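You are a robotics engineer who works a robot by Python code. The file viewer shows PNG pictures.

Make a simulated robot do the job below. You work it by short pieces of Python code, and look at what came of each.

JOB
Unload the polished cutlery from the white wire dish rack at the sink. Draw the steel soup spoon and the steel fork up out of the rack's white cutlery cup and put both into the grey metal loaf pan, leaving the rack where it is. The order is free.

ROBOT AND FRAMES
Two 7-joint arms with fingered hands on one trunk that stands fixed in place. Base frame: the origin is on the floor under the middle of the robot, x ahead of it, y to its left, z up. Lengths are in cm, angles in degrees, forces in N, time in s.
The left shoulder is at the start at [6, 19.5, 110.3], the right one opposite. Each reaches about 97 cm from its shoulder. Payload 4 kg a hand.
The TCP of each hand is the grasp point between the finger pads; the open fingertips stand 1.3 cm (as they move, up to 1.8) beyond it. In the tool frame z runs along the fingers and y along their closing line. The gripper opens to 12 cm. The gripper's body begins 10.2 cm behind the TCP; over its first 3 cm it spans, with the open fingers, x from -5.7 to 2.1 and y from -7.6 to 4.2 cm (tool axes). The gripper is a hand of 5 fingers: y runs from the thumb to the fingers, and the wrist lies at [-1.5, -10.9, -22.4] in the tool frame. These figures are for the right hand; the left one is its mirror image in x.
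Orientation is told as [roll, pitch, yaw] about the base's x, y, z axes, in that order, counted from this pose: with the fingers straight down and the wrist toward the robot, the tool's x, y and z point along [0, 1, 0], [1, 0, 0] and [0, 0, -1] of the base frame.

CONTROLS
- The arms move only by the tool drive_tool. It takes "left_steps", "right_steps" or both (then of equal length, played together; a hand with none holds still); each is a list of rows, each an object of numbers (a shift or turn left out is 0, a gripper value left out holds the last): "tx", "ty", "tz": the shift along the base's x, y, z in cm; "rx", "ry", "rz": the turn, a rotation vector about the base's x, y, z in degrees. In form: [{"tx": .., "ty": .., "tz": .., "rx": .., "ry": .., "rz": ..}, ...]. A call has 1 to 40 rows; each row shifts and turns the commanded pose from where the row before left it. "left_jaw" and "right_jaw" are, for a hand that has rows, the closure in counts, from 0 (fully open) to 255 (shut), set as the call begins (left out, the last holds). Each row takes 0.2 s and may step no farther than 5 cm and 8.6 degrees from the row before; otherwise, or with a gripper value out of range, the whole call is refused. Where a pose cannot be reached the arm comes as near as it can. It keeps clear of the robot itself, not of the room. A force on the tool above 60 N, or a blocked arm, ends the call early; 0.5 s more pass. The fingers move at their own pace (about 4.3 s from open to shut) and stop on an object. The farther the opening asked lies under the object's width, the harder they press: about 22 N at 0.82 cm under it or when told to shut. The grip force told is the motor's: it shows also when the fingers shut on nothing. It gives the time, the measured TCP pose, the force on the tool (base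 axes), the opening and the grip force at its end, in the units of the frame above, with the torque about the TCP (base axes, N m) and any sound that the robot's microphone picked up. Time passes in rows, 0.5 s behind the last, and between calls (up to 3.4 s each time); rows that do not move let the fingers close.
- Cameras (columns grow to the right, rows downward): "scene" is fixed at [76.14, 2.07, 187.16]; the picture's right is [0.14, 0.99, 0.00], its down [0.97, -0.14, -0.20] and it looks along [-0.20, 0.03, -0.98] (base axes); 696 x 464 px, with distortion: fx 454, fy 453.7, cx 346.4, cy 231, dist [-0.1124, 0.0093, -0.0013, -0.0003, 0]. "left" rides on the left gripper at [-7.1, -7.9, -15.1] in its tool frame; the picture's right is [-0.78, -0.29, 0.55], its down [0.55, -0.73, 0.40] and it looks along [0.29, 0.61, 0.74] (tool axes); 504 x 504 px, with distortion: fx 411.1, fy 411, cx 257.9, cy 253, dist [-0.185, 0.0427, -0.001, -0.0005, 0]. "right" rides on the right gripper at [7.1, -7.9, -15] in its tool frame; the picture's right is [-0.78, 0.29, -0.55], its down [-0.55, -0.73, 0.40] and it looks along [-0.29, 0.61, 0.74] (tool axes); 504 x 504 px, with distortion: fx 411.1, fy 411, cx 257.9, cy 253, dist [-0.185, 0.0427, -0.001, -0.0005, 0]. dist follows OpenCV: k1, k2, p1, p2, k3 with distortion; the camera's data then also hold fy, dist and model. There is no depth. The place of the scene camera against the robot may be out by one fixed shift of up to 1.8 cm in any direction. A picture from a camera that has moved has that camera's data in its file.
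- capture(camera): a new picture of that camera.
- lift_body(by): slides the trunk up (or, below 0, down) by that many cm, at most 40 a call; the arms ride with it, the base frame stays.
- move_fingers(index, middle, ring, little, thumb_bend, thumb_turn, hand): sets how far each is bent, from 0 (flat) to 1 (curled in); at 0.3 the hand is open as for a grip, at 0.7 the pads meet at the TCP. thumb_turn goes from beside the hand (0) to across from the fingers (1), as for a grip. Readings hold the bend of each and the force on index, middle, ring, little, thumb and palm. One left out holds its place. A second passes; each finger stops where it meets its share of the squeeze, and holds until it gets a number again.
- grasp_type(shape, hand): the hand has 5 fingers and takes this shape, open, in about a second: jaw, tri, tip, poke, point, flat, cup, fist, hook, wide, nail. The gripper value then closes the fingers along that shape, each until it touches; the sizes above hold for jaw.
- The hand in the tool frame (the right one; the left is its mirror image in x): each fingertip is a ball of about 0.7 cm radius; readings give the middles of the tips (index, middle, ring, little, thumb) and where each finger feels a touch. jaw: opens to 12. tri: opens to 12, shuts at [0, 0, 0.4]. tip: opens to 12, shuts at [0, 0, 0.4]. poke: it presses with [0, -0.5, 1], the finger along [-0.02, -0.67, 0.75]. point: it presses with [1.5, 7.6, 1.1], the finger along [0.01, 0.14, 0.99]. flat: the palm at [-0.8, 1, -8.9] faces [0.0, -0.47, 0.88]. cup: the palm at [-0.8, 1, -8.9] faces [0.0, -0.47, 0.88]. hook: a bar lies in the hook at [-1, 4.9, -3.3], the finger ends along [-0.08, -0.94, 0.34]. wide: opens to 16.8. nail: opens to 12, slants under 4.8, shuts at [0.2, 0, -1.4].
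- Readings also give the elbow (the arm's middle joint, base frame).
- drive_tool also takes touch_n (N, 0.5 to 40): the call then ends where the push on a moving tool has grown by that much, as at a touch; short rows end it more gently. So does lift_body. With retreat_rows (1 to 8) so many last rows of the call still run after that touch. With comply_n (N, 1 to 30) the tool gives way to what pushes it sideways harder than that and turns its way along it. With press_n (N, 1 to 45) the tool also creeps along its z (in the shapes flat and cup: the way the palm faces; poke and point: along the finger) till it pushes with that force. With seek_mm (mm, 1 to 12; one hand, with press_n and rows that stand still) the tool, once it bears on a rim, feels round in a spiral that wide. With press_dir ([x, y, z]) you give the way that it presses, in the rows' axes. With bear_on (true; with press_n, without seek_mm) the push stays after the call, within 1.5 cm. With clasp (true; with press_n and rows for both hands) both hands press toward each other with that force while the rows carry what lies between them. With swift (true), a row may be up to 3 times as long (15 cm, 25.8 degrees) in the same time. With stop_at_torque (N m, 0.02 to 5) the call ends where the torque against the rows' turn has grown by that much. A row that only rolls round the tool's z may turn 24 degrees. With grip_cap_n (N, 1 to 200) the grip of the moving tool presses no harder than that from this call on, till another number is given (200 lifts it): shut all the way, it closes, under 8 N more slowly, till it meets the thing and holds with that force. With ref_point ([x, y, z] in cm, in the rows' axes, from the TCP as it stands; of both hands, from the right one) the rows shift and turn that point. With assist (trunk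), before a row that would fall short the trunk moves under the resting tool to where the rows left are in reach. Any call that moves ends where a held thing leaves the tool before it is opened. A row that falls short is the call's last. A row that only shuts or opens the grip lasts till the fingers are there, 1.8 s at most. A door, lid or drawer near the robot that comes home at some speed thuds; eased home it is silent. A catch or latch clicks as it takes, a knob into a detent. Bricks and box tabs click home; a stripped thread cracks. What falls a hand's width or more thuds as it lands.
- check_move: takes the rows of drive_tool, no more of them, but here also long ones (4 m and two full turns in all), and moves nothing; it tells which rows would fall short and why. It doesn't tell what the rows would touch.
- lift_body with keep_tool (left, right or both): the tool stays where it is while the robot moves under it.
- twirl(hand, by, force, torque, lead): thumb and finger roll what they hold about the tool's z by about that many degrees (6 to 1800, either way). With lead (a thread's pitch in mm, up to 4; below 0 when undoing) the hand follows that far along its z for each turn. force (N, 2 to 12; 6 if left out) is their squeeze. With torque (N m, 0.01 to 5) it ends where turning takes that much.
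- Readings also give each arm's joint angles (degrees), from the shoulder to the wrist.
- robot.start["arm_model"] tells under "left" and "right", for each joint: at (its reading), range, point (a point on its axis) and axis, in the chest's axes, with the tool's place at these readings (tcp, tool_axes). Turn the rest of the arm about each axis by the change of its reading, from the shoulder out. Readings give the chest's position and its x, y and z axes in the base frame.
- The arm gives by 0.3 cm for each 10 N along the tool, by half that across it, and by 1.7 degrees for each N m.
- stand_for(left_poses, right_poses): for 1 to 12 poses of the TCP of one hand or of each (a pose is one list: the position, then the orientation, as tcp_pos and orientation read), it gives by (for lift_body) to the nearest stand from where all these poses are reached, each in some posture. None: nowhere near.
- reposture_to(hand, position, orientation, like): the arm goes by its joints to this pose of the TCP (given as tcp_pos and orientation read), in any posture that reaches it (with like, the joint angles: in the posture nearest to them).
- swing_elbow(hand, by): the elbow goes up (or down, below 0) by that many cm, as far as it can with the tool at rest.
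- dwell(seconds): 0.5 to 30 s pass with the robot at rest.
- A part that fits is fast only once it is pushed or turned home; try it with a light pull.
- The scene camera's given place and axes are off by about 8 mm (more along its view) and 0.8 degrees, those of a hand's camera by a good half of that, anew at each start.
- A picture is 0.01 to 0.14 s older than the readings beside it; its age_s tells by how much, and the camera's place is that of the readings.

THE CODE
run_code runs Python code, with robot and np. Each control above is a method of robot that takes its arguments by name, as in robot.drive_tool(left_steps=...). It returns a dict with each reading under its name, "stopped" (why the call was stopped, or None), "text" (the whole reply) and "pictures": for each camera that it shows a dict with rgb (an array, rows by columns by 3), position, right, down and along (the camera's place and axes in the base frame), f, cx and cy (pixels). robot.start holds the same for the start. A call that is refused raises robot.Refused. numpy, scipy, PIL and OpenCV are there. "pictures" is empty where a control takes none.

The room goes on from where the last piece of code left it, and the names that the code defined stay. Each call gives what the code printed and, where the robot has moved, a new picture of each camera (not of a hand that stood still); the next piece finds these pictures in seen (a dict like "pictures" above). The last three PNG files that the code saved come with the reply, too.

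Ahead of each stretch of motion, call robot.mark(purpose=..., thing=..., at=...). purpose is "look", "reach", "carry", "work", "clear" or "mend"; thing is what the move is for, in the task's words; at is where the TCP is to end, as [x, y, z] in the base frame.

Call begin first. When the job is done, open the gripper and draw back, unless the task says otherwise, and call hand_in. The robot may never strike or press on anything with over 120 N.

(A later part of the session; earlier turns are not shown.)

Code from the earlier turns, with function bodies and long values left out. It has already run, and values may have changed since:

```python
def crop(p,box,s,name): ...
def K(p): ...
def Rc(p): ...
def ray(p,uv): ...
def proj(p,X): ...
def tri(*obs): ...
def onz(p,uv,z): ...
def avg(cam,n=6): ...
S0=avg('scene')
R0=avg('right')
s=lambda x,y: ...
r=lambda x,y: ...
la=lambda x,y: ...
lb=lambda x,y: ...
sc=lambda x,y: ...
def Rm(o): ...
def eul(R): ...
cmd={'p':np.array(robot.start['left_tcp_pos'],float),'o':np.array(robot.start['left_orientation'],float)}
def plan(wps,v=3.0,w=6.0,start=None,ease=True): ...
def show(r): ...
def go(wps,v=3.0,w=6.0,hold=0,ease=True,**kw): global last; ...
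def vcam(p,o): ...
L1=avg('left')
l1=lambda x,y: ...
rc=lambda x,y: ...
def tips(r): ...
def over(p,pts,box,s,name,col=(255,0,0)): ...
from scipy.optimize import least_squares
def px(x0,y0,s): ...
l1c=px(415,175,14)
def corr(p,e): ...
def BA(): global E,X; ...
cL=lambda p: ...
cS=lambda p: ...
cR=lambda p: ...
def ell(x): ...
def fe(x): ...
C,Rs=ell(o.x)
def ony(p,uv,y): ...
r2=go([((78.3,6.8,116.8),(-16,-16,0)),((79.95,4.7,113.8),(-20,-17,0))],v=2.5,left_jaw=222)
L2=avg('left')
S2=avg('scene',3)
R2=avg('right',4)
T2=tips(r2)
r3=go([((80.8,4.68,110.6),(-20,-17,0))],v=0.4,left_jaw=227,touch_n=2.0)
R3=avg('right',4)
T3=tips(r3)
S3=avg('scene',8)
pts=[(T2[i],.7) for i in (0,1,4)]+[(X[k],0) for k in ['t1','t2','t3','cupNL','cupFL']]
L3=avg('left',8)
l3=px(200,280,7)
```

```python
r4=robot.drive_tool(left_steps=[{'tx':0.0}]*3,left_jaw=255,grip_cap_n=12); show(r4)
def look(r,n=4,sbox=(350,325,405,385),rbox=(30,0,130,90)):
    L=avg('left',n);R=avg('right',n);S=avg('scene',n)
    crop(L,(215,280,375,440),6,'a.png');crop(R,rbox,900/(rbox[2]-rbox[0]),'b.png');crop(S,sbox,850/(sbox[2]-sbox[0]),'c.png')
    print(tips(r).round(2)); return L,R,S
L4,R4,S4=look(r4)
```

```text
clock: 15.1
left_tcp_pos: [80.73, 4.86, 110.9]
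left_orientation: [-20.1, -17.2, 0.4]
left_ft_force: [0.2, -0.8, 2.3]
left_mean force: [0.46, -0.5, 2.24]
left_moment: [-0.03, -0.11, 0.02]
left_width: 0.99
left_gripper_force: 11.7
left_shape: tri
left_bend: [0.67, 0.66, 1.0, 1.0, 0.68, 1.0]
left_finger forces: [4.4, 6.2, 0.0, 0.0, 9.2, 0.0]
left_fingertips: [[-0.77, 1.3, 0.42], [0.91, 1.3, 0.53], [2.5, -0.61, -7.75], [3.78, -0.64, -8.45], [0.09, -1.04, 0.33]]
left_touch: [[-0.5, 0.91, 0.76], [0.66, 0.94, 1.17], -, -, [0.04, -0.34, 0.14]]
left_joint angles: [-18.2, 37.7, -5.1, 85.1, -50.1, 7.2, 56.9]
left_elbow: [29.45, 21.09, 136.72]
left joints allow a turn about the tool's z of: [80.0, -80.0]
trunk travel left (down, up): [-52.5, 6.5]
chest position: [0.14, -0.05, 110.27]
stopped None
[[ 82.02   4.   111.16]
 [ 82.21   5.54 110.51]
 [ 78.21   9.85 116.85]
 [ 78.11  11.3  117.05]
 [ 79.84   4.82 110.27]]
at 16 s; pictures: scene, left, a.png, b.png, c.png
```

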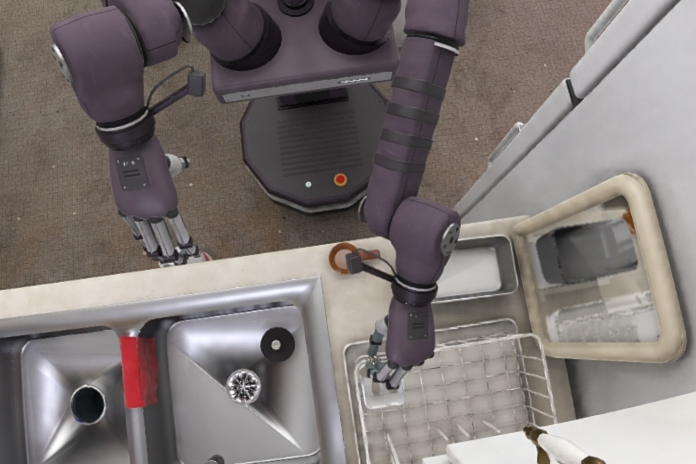

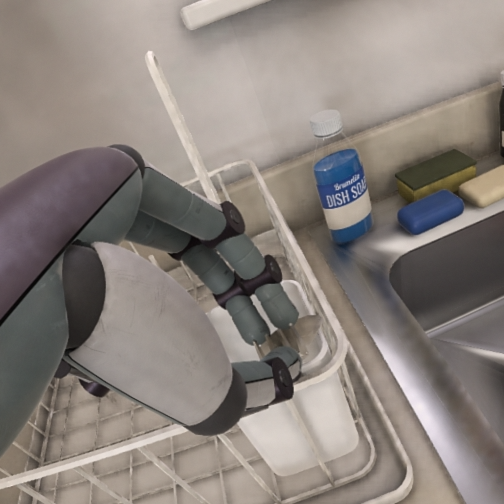

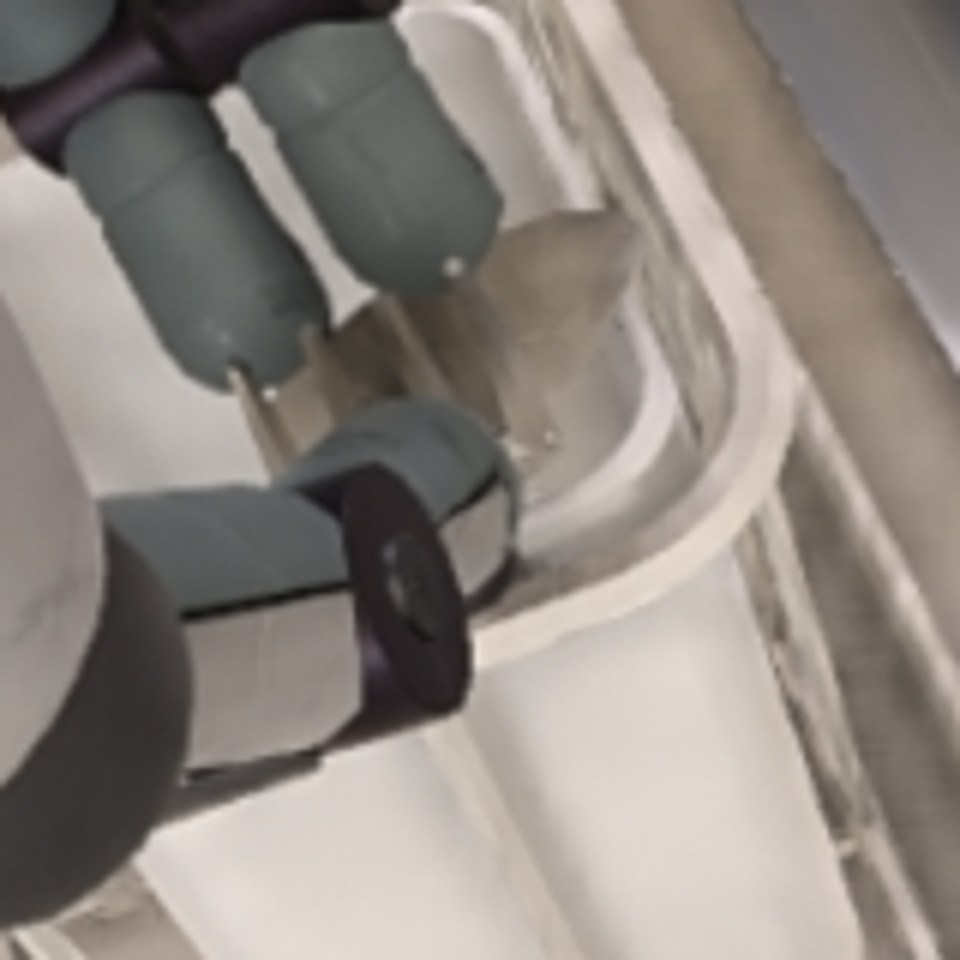

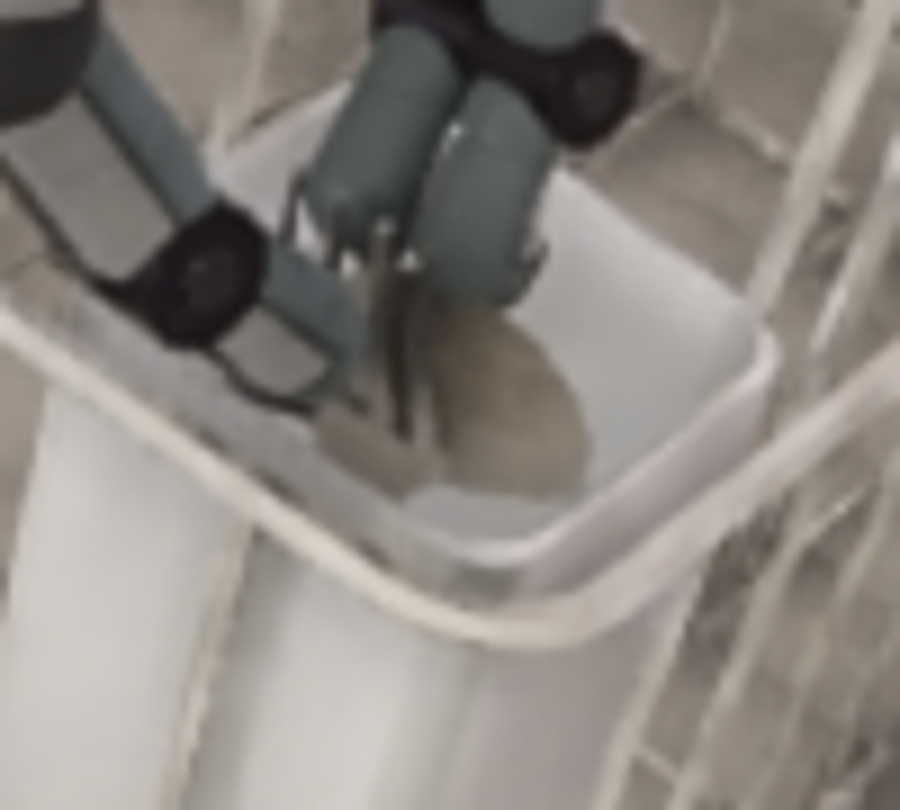

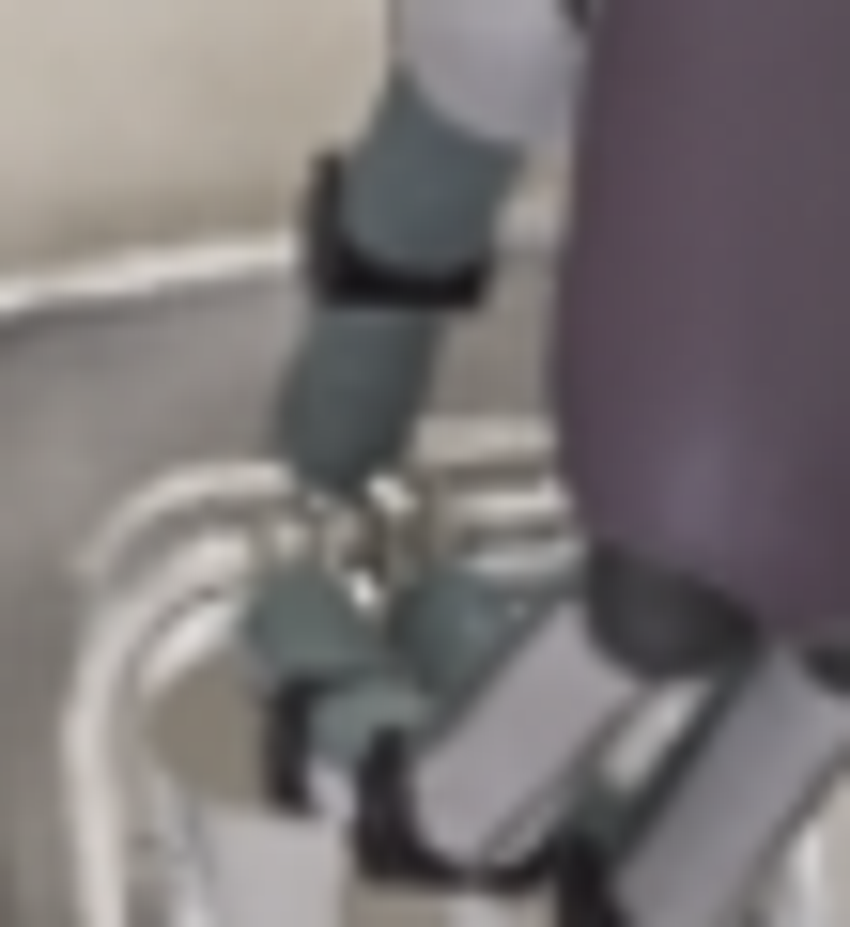

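```python
robot.mark(purpose='carry',thing='steel fork',at=[68,17,98])
cmd['p']=np.array([80.72,4.7,110.75]);cmd['o']=np.array([-20,-17,0.3])
r5=go([((78.3,4.6,115.8),(-20,-17,0.3))],v=1.0)
L5,R5,S5=look(r5,sbox=(340,300,420,400),rbox=(10,0,140,130))
```

```text
clock: 18.2
left_tcp_pos: [78.41, 4.69, 115.93]
left_orientation: [-20.1, -17.2, 0.4]
left_ft_force: [1.4, -0.3, -0.1]
left_moment: [0.01, -0.1, -0.03]
left_width: 0.69
left_gripper_force: 12.0
left_shape: tri
left_bend: [0.69, 0.66, 1.0, 1.0, 0.68, 1.0]
left_finger forces: [3.9, 7.1, 0.0, 0.1, 8.9, 0.1]
left_fingertips: [[-0.92, 0.98, 0.37], [0.86, 1.26, 0.47], [2.5, -0.61, -7.75], [3.78, -0.64, -8.45], [0.04, -0.87, 0.28]]
left_touch: [[-0.68, 0.84, 1.04], [0.61, 1.03, 1.18], -, -, [0.02, -0.23, 0.26]]
left_joint angles: [-17.8, 31.7, -0.5, 86.8, -48.5, 13.2, 54.4]
left_elbow: [26.57, 22.88, 139.1]
left joints allow a turn about the tool's z of: [90.0, -80.0]
trunk travel left (down, up): [-52.5, 6.5]
chest position: [0.17, -0.04, 110.26]
stopped None
[[ 79.36   3.71 116.19]
 [ 79.83   5.35 115.6 ]
 [ 75.89   9.68 121.88]
 [ 75.79  11.13 122.08]
 [ 77.66   4.63 115.41]]
at 19 s; pictures: scene, left, a.png, b.png, c.png
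```

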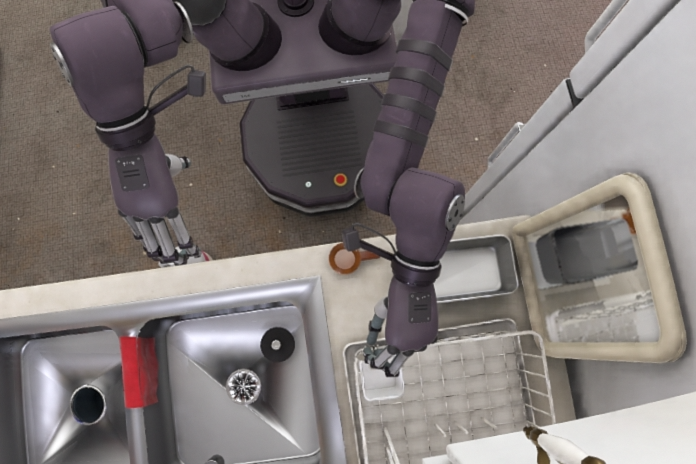

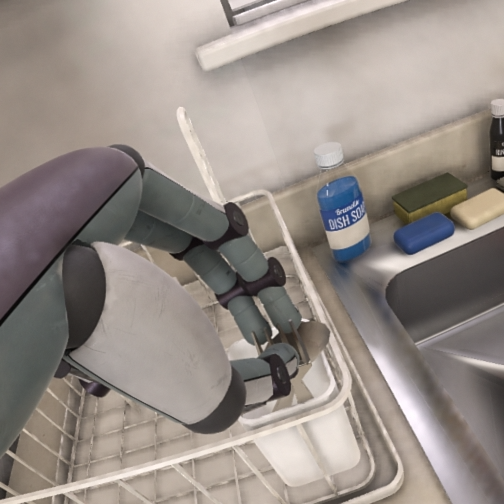

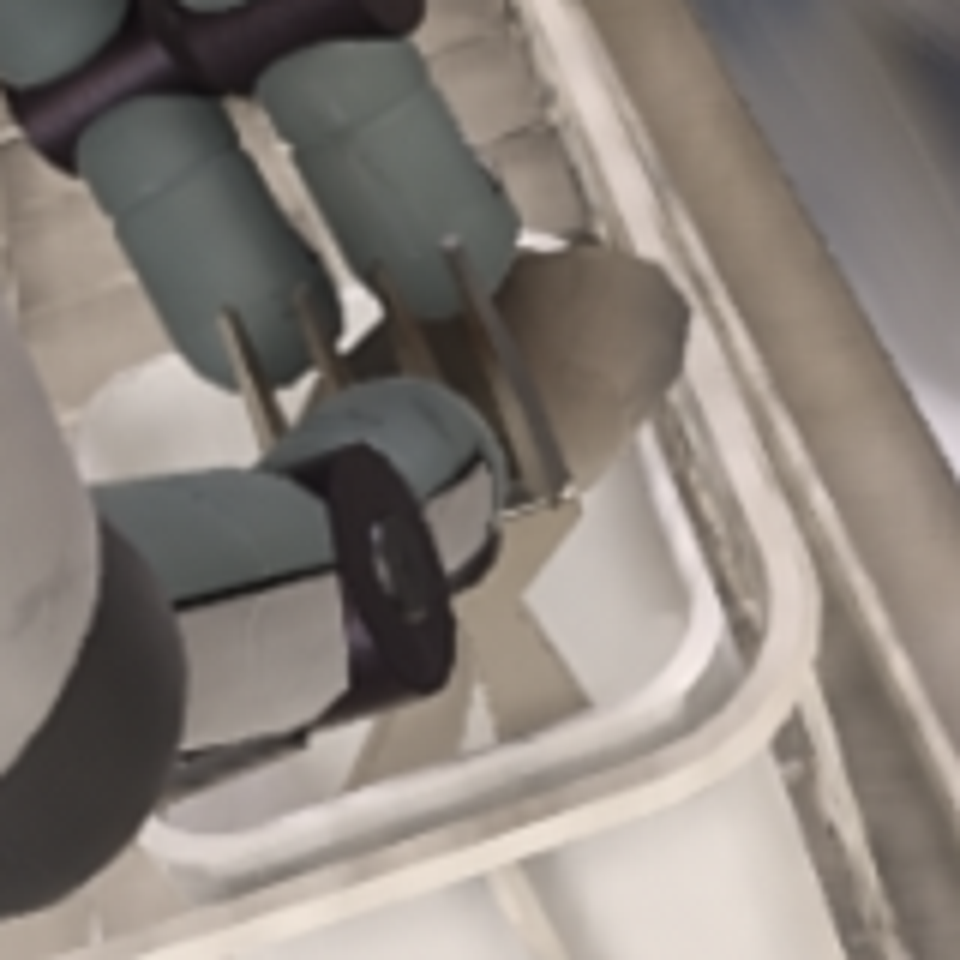

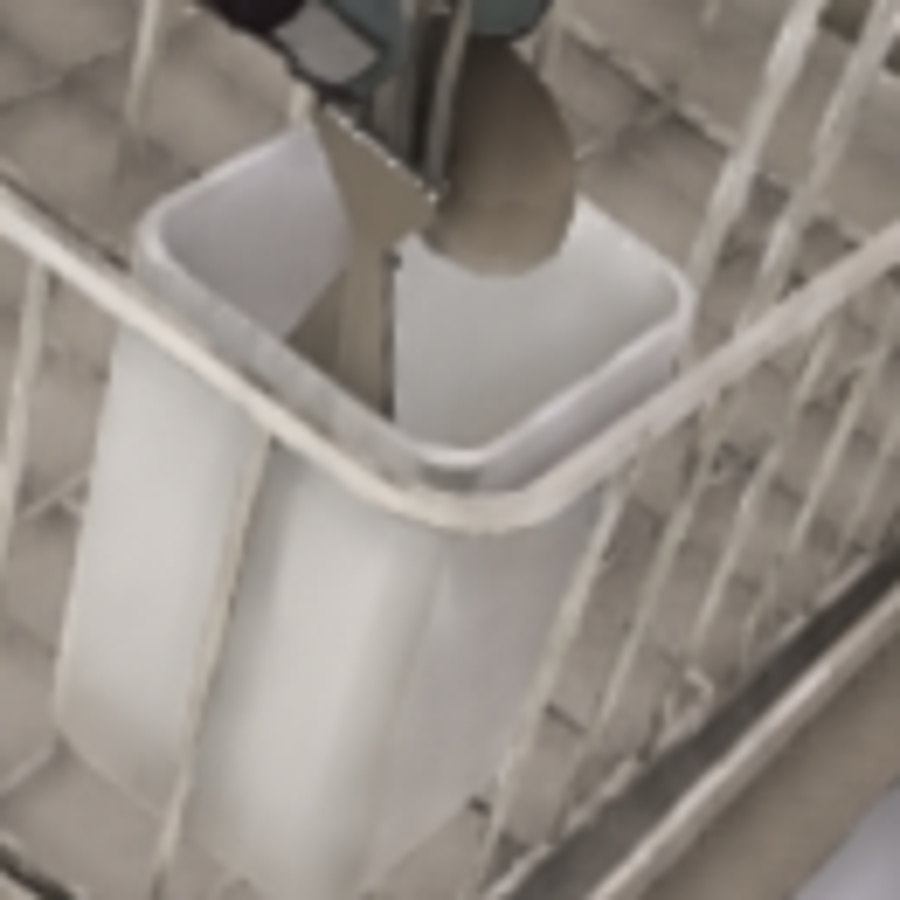

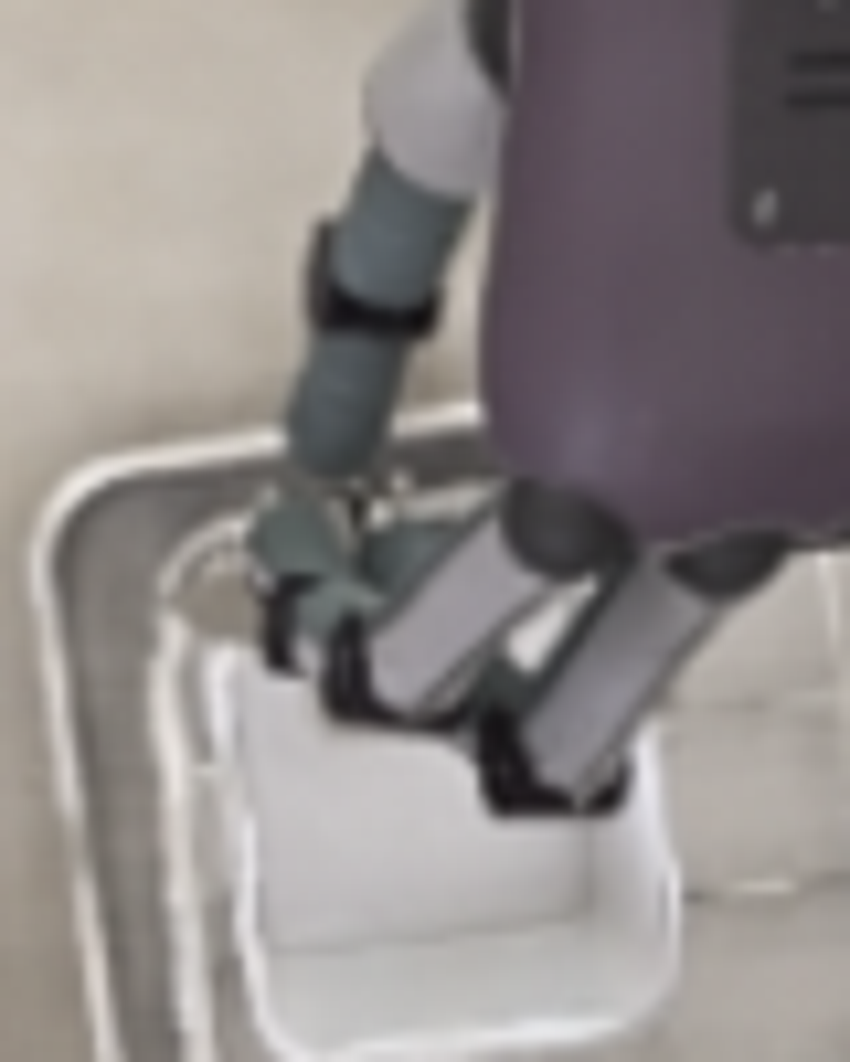

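```python
robot.mark(purpose='mend',thing='steel fork and steel soup spoon',at=[81.4,4.7,112.3])
r6=go([((80.6,4.7,114.0),(-20,-17,0.3)),((81.4,4.7,112.4),(-20,-17,0.3)),((81.6,4.7,111.2),(-20,-17,0.3))],v=0.5,touch_n=2.0)
L6,R6,S6=look(r6,sbox=(340,320,420,420),rbox=(10,0,140,130))
```

```text
clock: 22.4
left_tcp_pos: [81.44, 4.82, 112.71]
left_orientation: [-20.0, -17.0, 0.5]
left_ft_force: [0.0, -0.3, 0.6]
left_moment: [-0.03, 0.03, 0.02]
left_width: 0.62
left_gripper_force: 12.2
left_shape: tri
left_bend: [0.68, 0.66, 1.0, 1.0, 0.72, 1.0]
left_finger forces: [4.0, 6.0, 0.1, 0.0, 10.0, 0.0]
left_fingertips: [[-0.76, 1.04, 0.37], [0.9, 1.16, 0.55], [2.5, -0.61, -7.75], [3.78, -0.64, -8.45], [0.03, -0.46, 0.23]]
left_touch: [[-0.65, 0.6, 0.4], [0.48, 0.91, 1.32], -, -, [-0.02, 0.05, 0.34]]
left_joint angles: [-15.2, 37.8, 0.7, 81.2, -47.8, 12.2, 52.4]
left_elbow: [29.64, 22.11, 136.75]
left joints allow a turn about the tool's z of: [70.0, -80.0]
trunk travel left (down, up): [-52.5, 6.5]
chest position: [0.15, -0.04, 110.26]
stopped in row 13 (left hand): the force on the tool changed by as much as was asked; the commanded pose now lies on the row's line, as far along as the tool got
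stopped stopped in row 13 (left hand): the force on the tool changed by as much as was asked; the commanded pose now lies on the row's line, as far along as the tool got
[[ 82.47   3.99 112.93]
 [ 82.78   5.49 112.26]
 [ 78.93   9.8  118.68]
 [ 78.83  11.24 118.88]
 [ 81.07   4.77 112.36]]
at 22 s; pictures: scene, left, a.png, b.png, c.png
```

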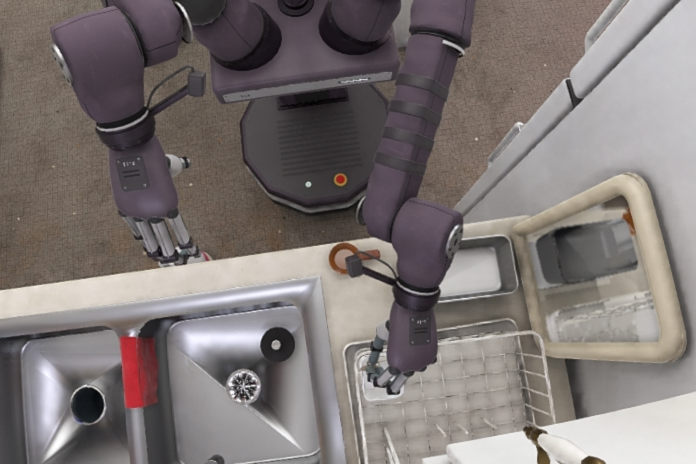

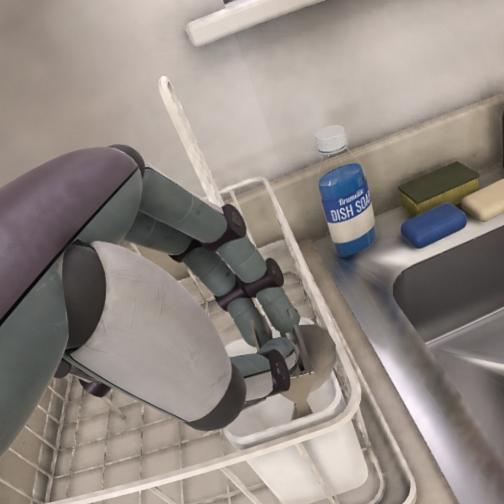

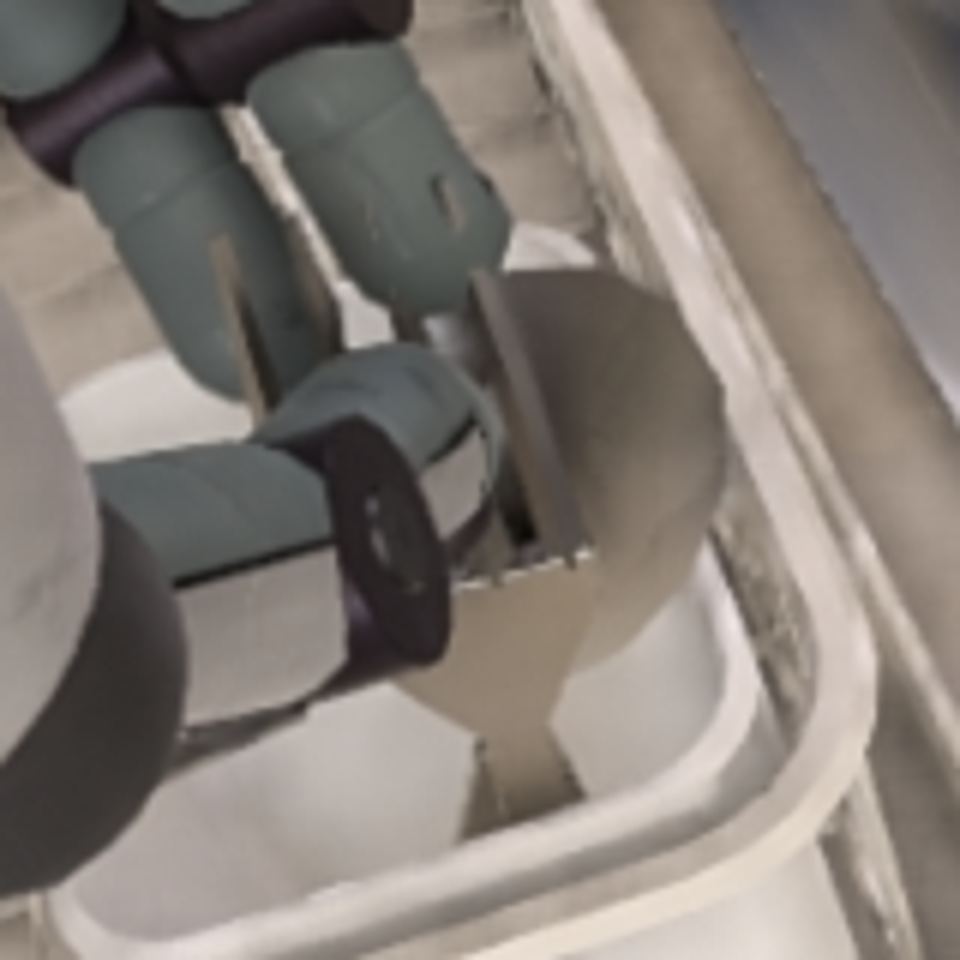

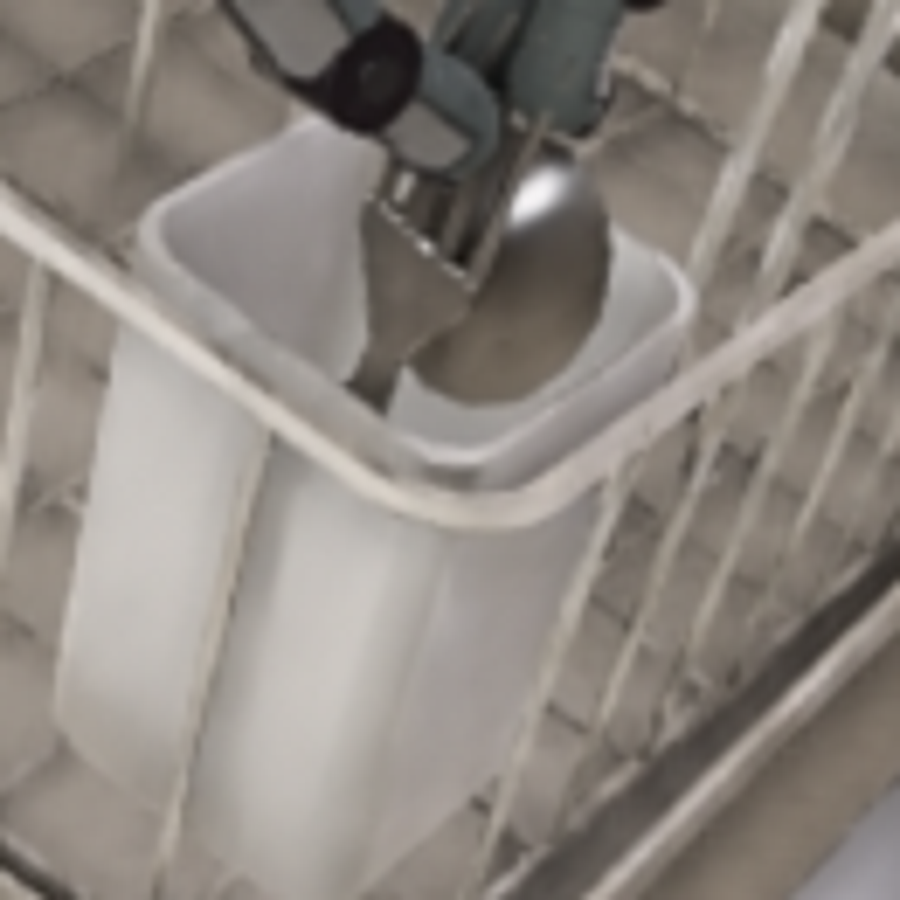

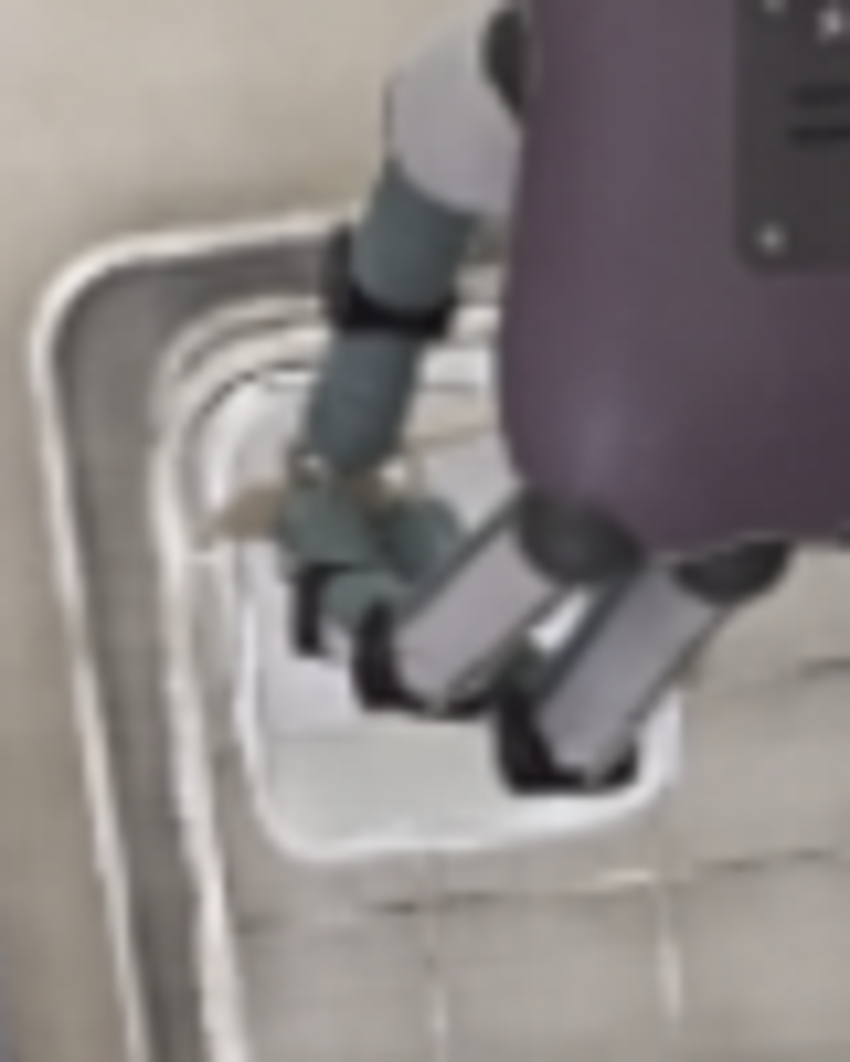

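```python
robot.mark(purpose='mend',thing='steel fork and steel soup spoon',at=[80.3,4.8,112.0])
r7=go([((81.2,4.8,113.0),(-20,-21,0.3)),((80.3,4.8,112.5),(-20,-32,0.3))],v=0.5,w=2.5,touch_n=2.0)
L7,R7,S7=look(r7,sbox=(340,320,420,420),rbox=(10,0,140,130))
```

```text
clock: 24.6
left_tcp_pos: [80.16, 4.81, 112.62]
left_orientation: [-20.0, -31.9, 0.2]
left_ft_force: [-0.7, -0.6, -0.2]
left_moment: [0.0, -0.03, 0.02]
left_width: 0.57
left_gripper_force: 12.4
left_shape: tri
left_bend: [0.69, 0.66, 1.0, 1.0, 0.72, 1.0]
left_finger forces: [3.5, 6.1, 0.1, 0.0, 9.7, 0.0]
left_fingertips: [[-0.73, 0.94, 0.45], [0.9, 1.16, 0.55], [2.5, -0.61, -7.75], [3.78, -0.64, -8.45], [0.15, -0.61, 0.22]]
left_touch: [[-0.76, 0.48, 0.16], [0.55, 0.88, 1.28], -, -, [0.11, -0.15, 0.48]]
left_joint angles: [-46.2, 44.1, -44.6, 94.8, -28.1, -20.6, 51.3]
left_elbow: [26.27, 11.12, 138.18]
left joints allow a turn about the tool's z of: [110.0, -120.0]
trunk travel left (down, up): [-52.5, 6.5]
chest position: [0.15, -0.07, 110.23]
stopped None
[[ 81.05   3.97 112.97]
 [ 81.58   5.47 112.53]
 [ 76.23   9.8  117.75]
 [ 76.08  11.24 117.93]
 [ 79.78   4.87 112.08]]
at 25 s; pictures: scene, left, a.png, b.png, c.png
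```

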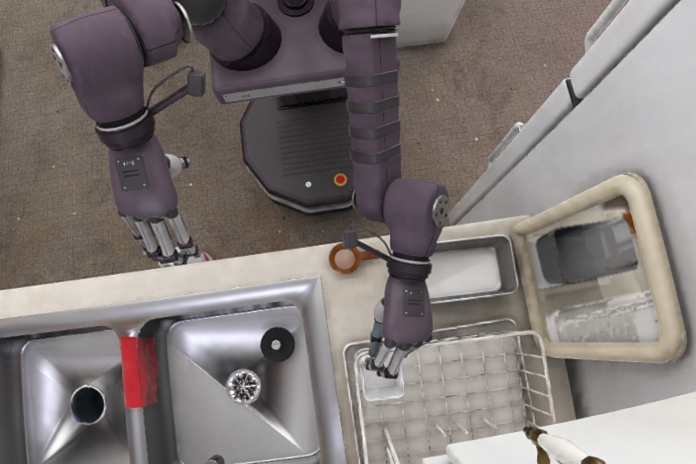

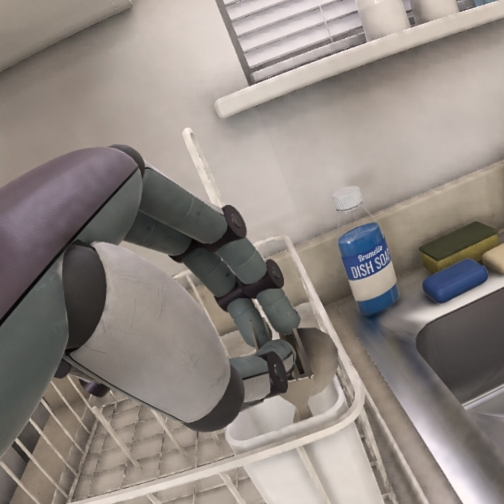

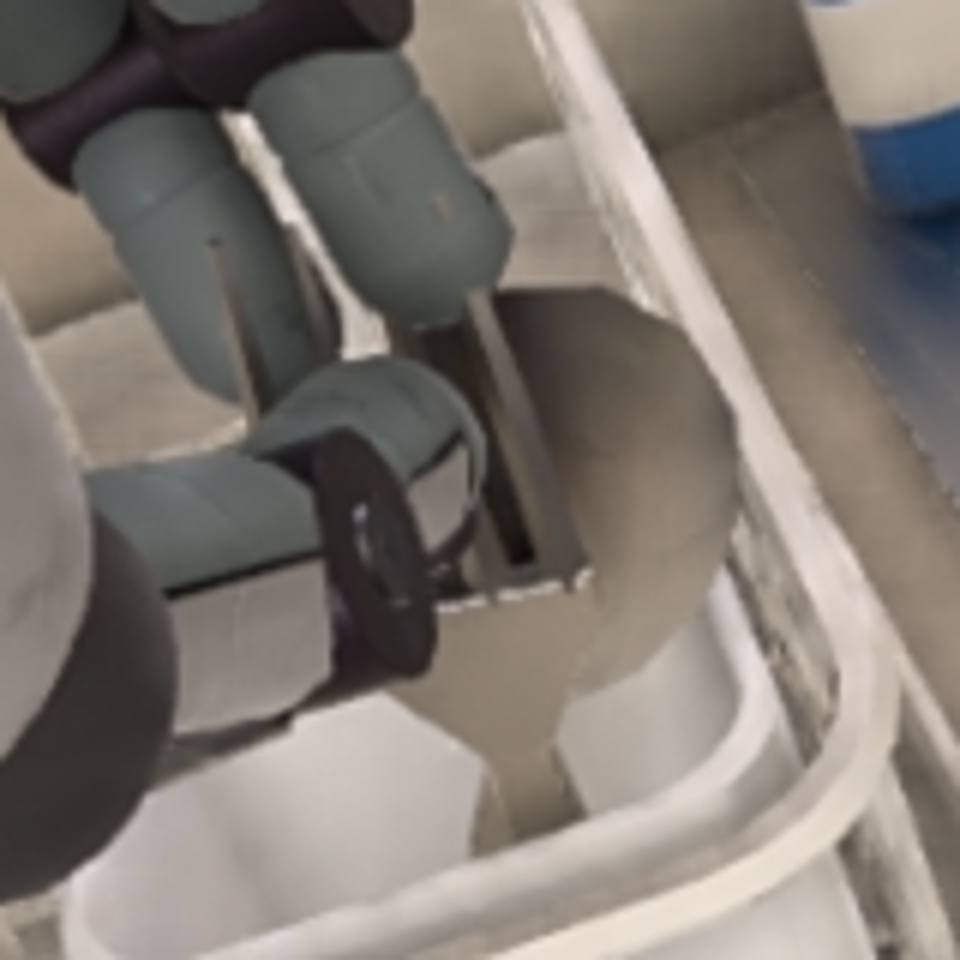

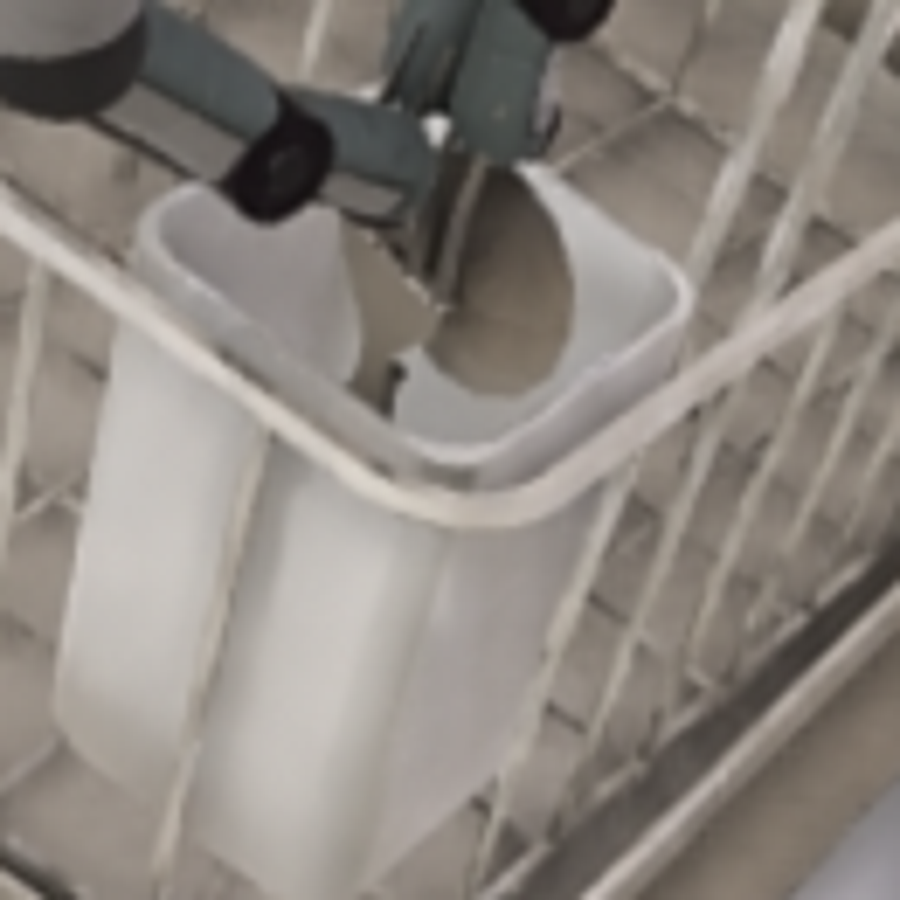

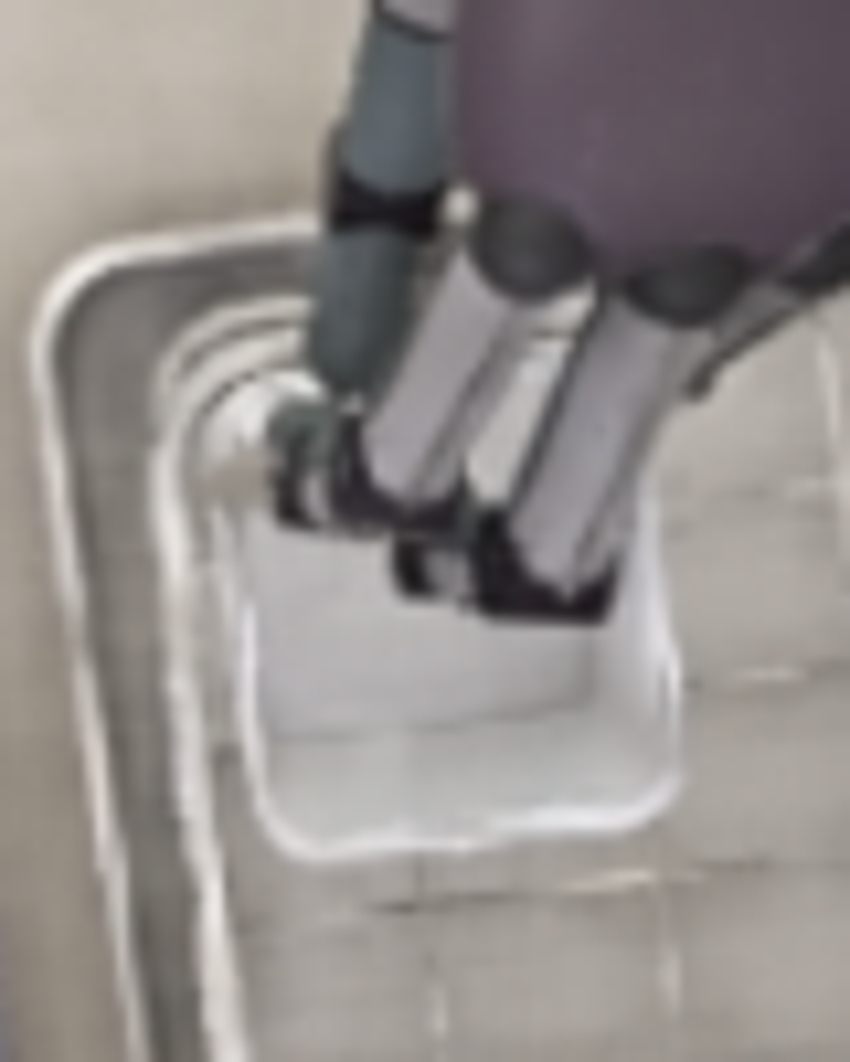

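```python
r8=robot.drive_tool(left_steps=[{'tx':0.0}],left_jaw=188); show(r8)
L8,R8,S8=look(r8,n=6,sbox=(340,320,420,420),rbox=(10,0,140,130))
```

```text
clock: 26.0
left_tcp_pos: [80.17, 4.79, 112.63]
left_orientation: [-20.0, -31.9, 0.1]
left_ft_force: [-0.4, 0.1, 0.0]
left_mean force: [0.03, 0.11, -0.33]
left_moment: [0.02, 0.02, 0.04]
left_width: 3.01
left_gripper_force: 0.0
left_shape: tri
left_bend: [0.59, 0.59, 0.95, 0.96, 0.6, 1.0]
left_finger forces: [0.1, 0.0, 0.0, 0.1, 0.0, 0.0]
left_fingertips: [[-0.9, 2.23, 0.48], [1.02, 2.29, 0.56], [2.36, -0.96, -6.61], [3.66, -1.1, -7.25], [0.01, -2.24, 0.32]]
left_joint angles: [-46.3, 44.2, -44.6, 94.7, -28.1, -20.5, 51.3]
left_elbow: [26.21, 11.21, 138.32]
left joints allow a turn about the tool's z of: [110.0, -120.0]
trunk travel left (down, up): [-52.5, 6.5]
chest position: [0.15, -0.07, 110.23]
stopped None
[[ 82.14   3.78 113.69]
 [ 82.58   5.56 113.1 ]
 [ 76.49   9.26 116.71]
 [ 76.29  10.7  116.77]
 [ 78.43   4.69 111.19]]
at 26 s; pictures: scene, left, a.png, b.png, c.png
```

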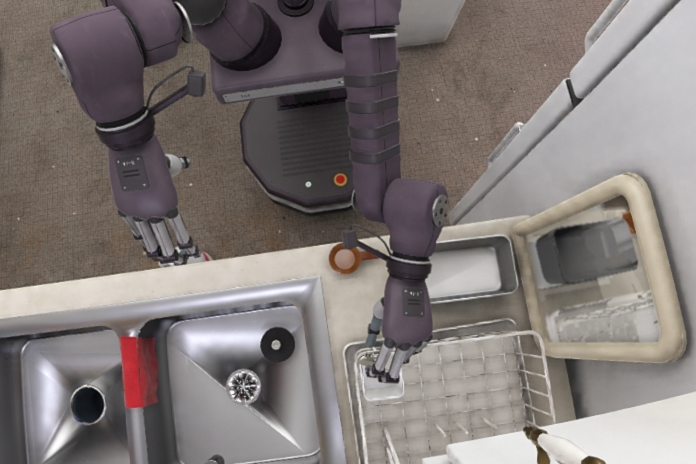

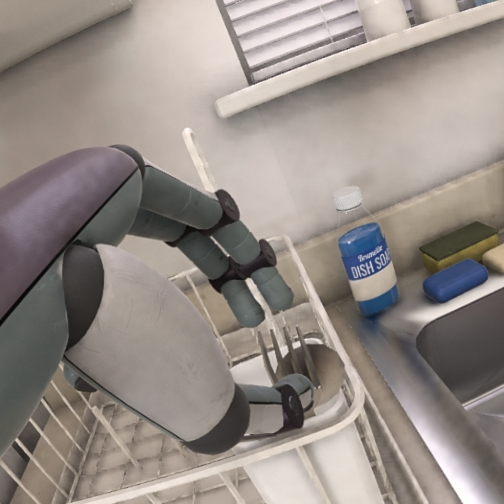

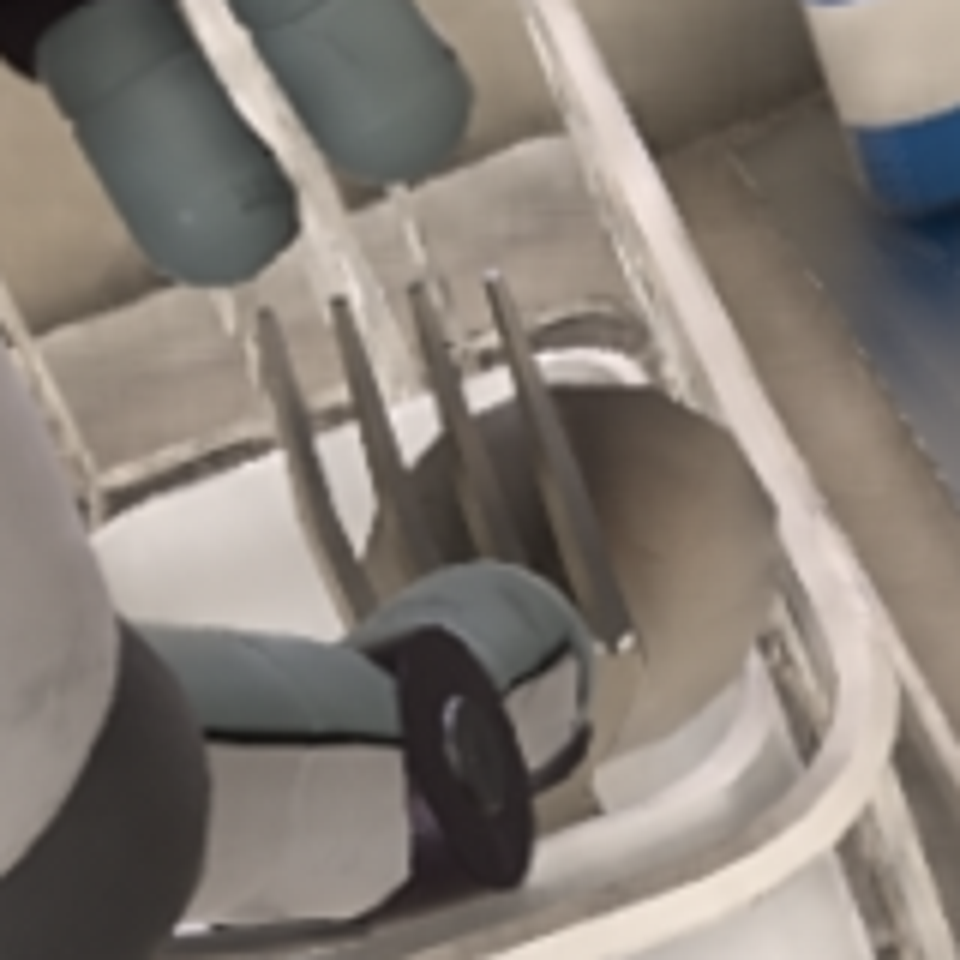

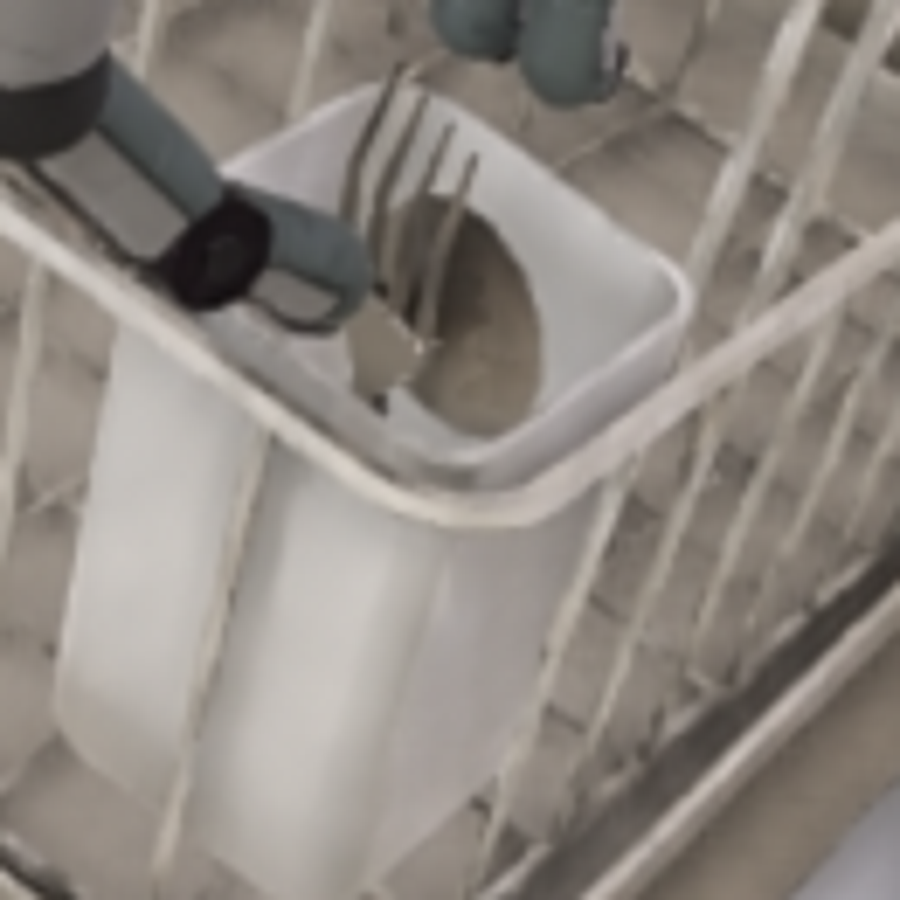

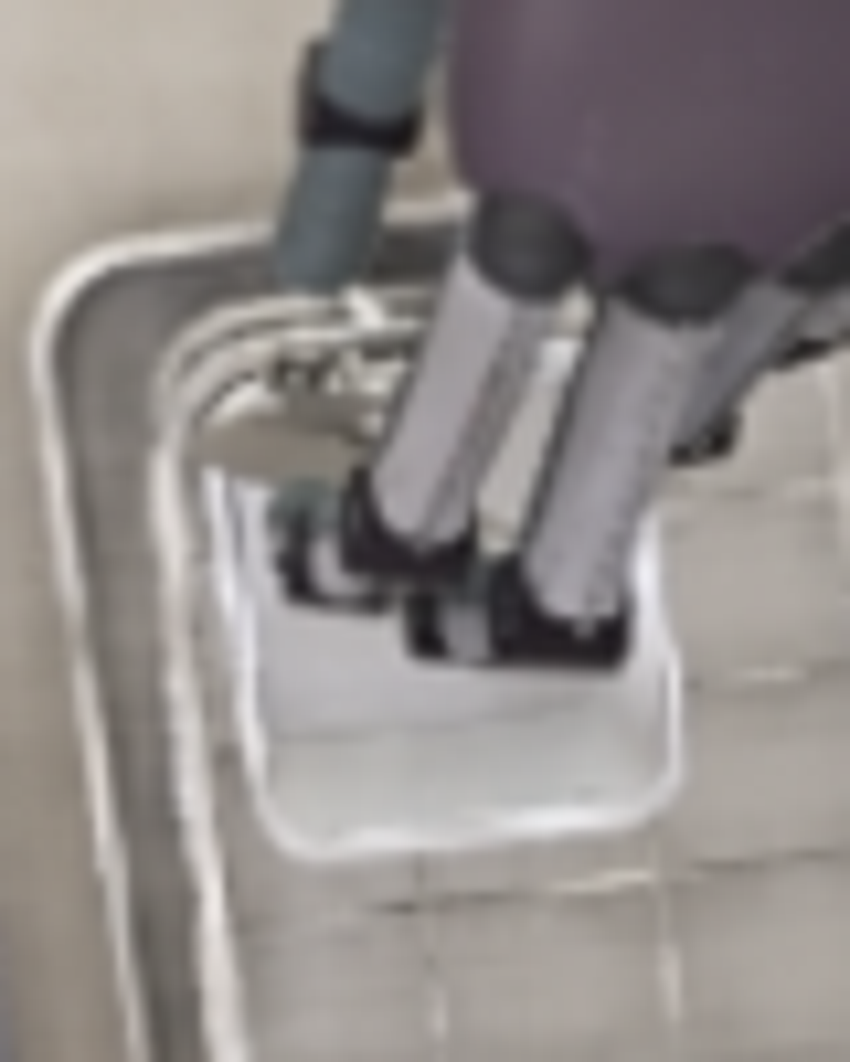

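```python
la8=px(215,280,6); rb8=px(10,0,900/130); sc8=px(340,320,850/80)
for a,b in [((265,312),(400,62)),((338,300),(424,93)),((416,286),(451,122)),((491,274),(474,154))]:
    print('tip',tri((cL(L8),la8(*a)),(cR(R0),rb8(*b))))
print('base R',tri((cL(L8),la8(628,640)),(cR(R0),rb8(423,347))))
outl=[(cS(S0),[sc8(*a) for a in [(200,445),(225,425),(265,412),(320,428),(215,468),(260,477),(310,478)]]),
(cR(R0),[rb8(*a) for a in [(400,212),(435,195),(480,215),(520,268),(540,335),(535,395),(510,428),(480,437)]]),
(cL(L8),[la8(*a) for a in [(365,565),(400,480),(440,437),(500,405),(570,386),(650,388),(730,435),(775,515),(778,590),(745,670)]])]
o=least_squares(fe,[81.5,4,108.7,18,-15,0,2.9,1.85]);C,Rs=ell(o.x)
print(o.x.round(2),np.abs(o.fun).max(),'axis',Rs[:,2].round(2),'normal',Rs[:,0].round(2)); print(C[::120].round(2))
for n,uv in [('NL',(150,225)),('FL',(400,85)),('FR',(685,295)),('NR',(455,457))]: print(n,onz(cR(R0),rb8(*uv),106.7))
crop(S8,(352,340,392,380),22,'a.png')
```

```text
tip (array([ 79.88,   5.06, 113.55]), [0.01, 0.01])
tip (array([ 79.78,   4.54, 113.45]), [0.03, 0.03])
tip (array([ 79.71,   4.  , 113.36]), [0.02, 0.02])
tip (array([ 79.58,   3.48, 113.28]), [0.05, 0.05])
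base R (array([ 80.13,   3.58, 109.31]), [0.07, 0.07])
[ 81.69   3.91 108.72  20.55 -14.41 -15.08   2.88   1.77] 1.0427255443078403 axis [-0.32 -0.28  0.91] normal [ 0.94 -0.25  0.25]
[[ 80.78   3.11 111.33]
 [ 81.04   4.04 111.28]
 [ 81.47   4.93 110.55]
 [ 81.97   5.55 109.32]
 [ 82.38   5.73 107.94]
 [ 82.61   5.42 106.76]
 [ 82.6    4.71 106.12]
 [ 82.33   3.79 106.16]
 [ 81.9    2.89 106.9 ]
 [ 81.4    2.27 108.12]
 [ 80.99   2.09 109.51]
 [ 80.76   2.4  110.68]
 [ 80.78   3.11 111.33]]
NL [ 81.5    9.24 106.7 ]
FL [ 87.82   9.02 106.7 ]
FR [ 87.68   2.86 106.7 ]
NR [ 81.2    3.05 106.7 ]
at 26 s; pictures: a.png
```

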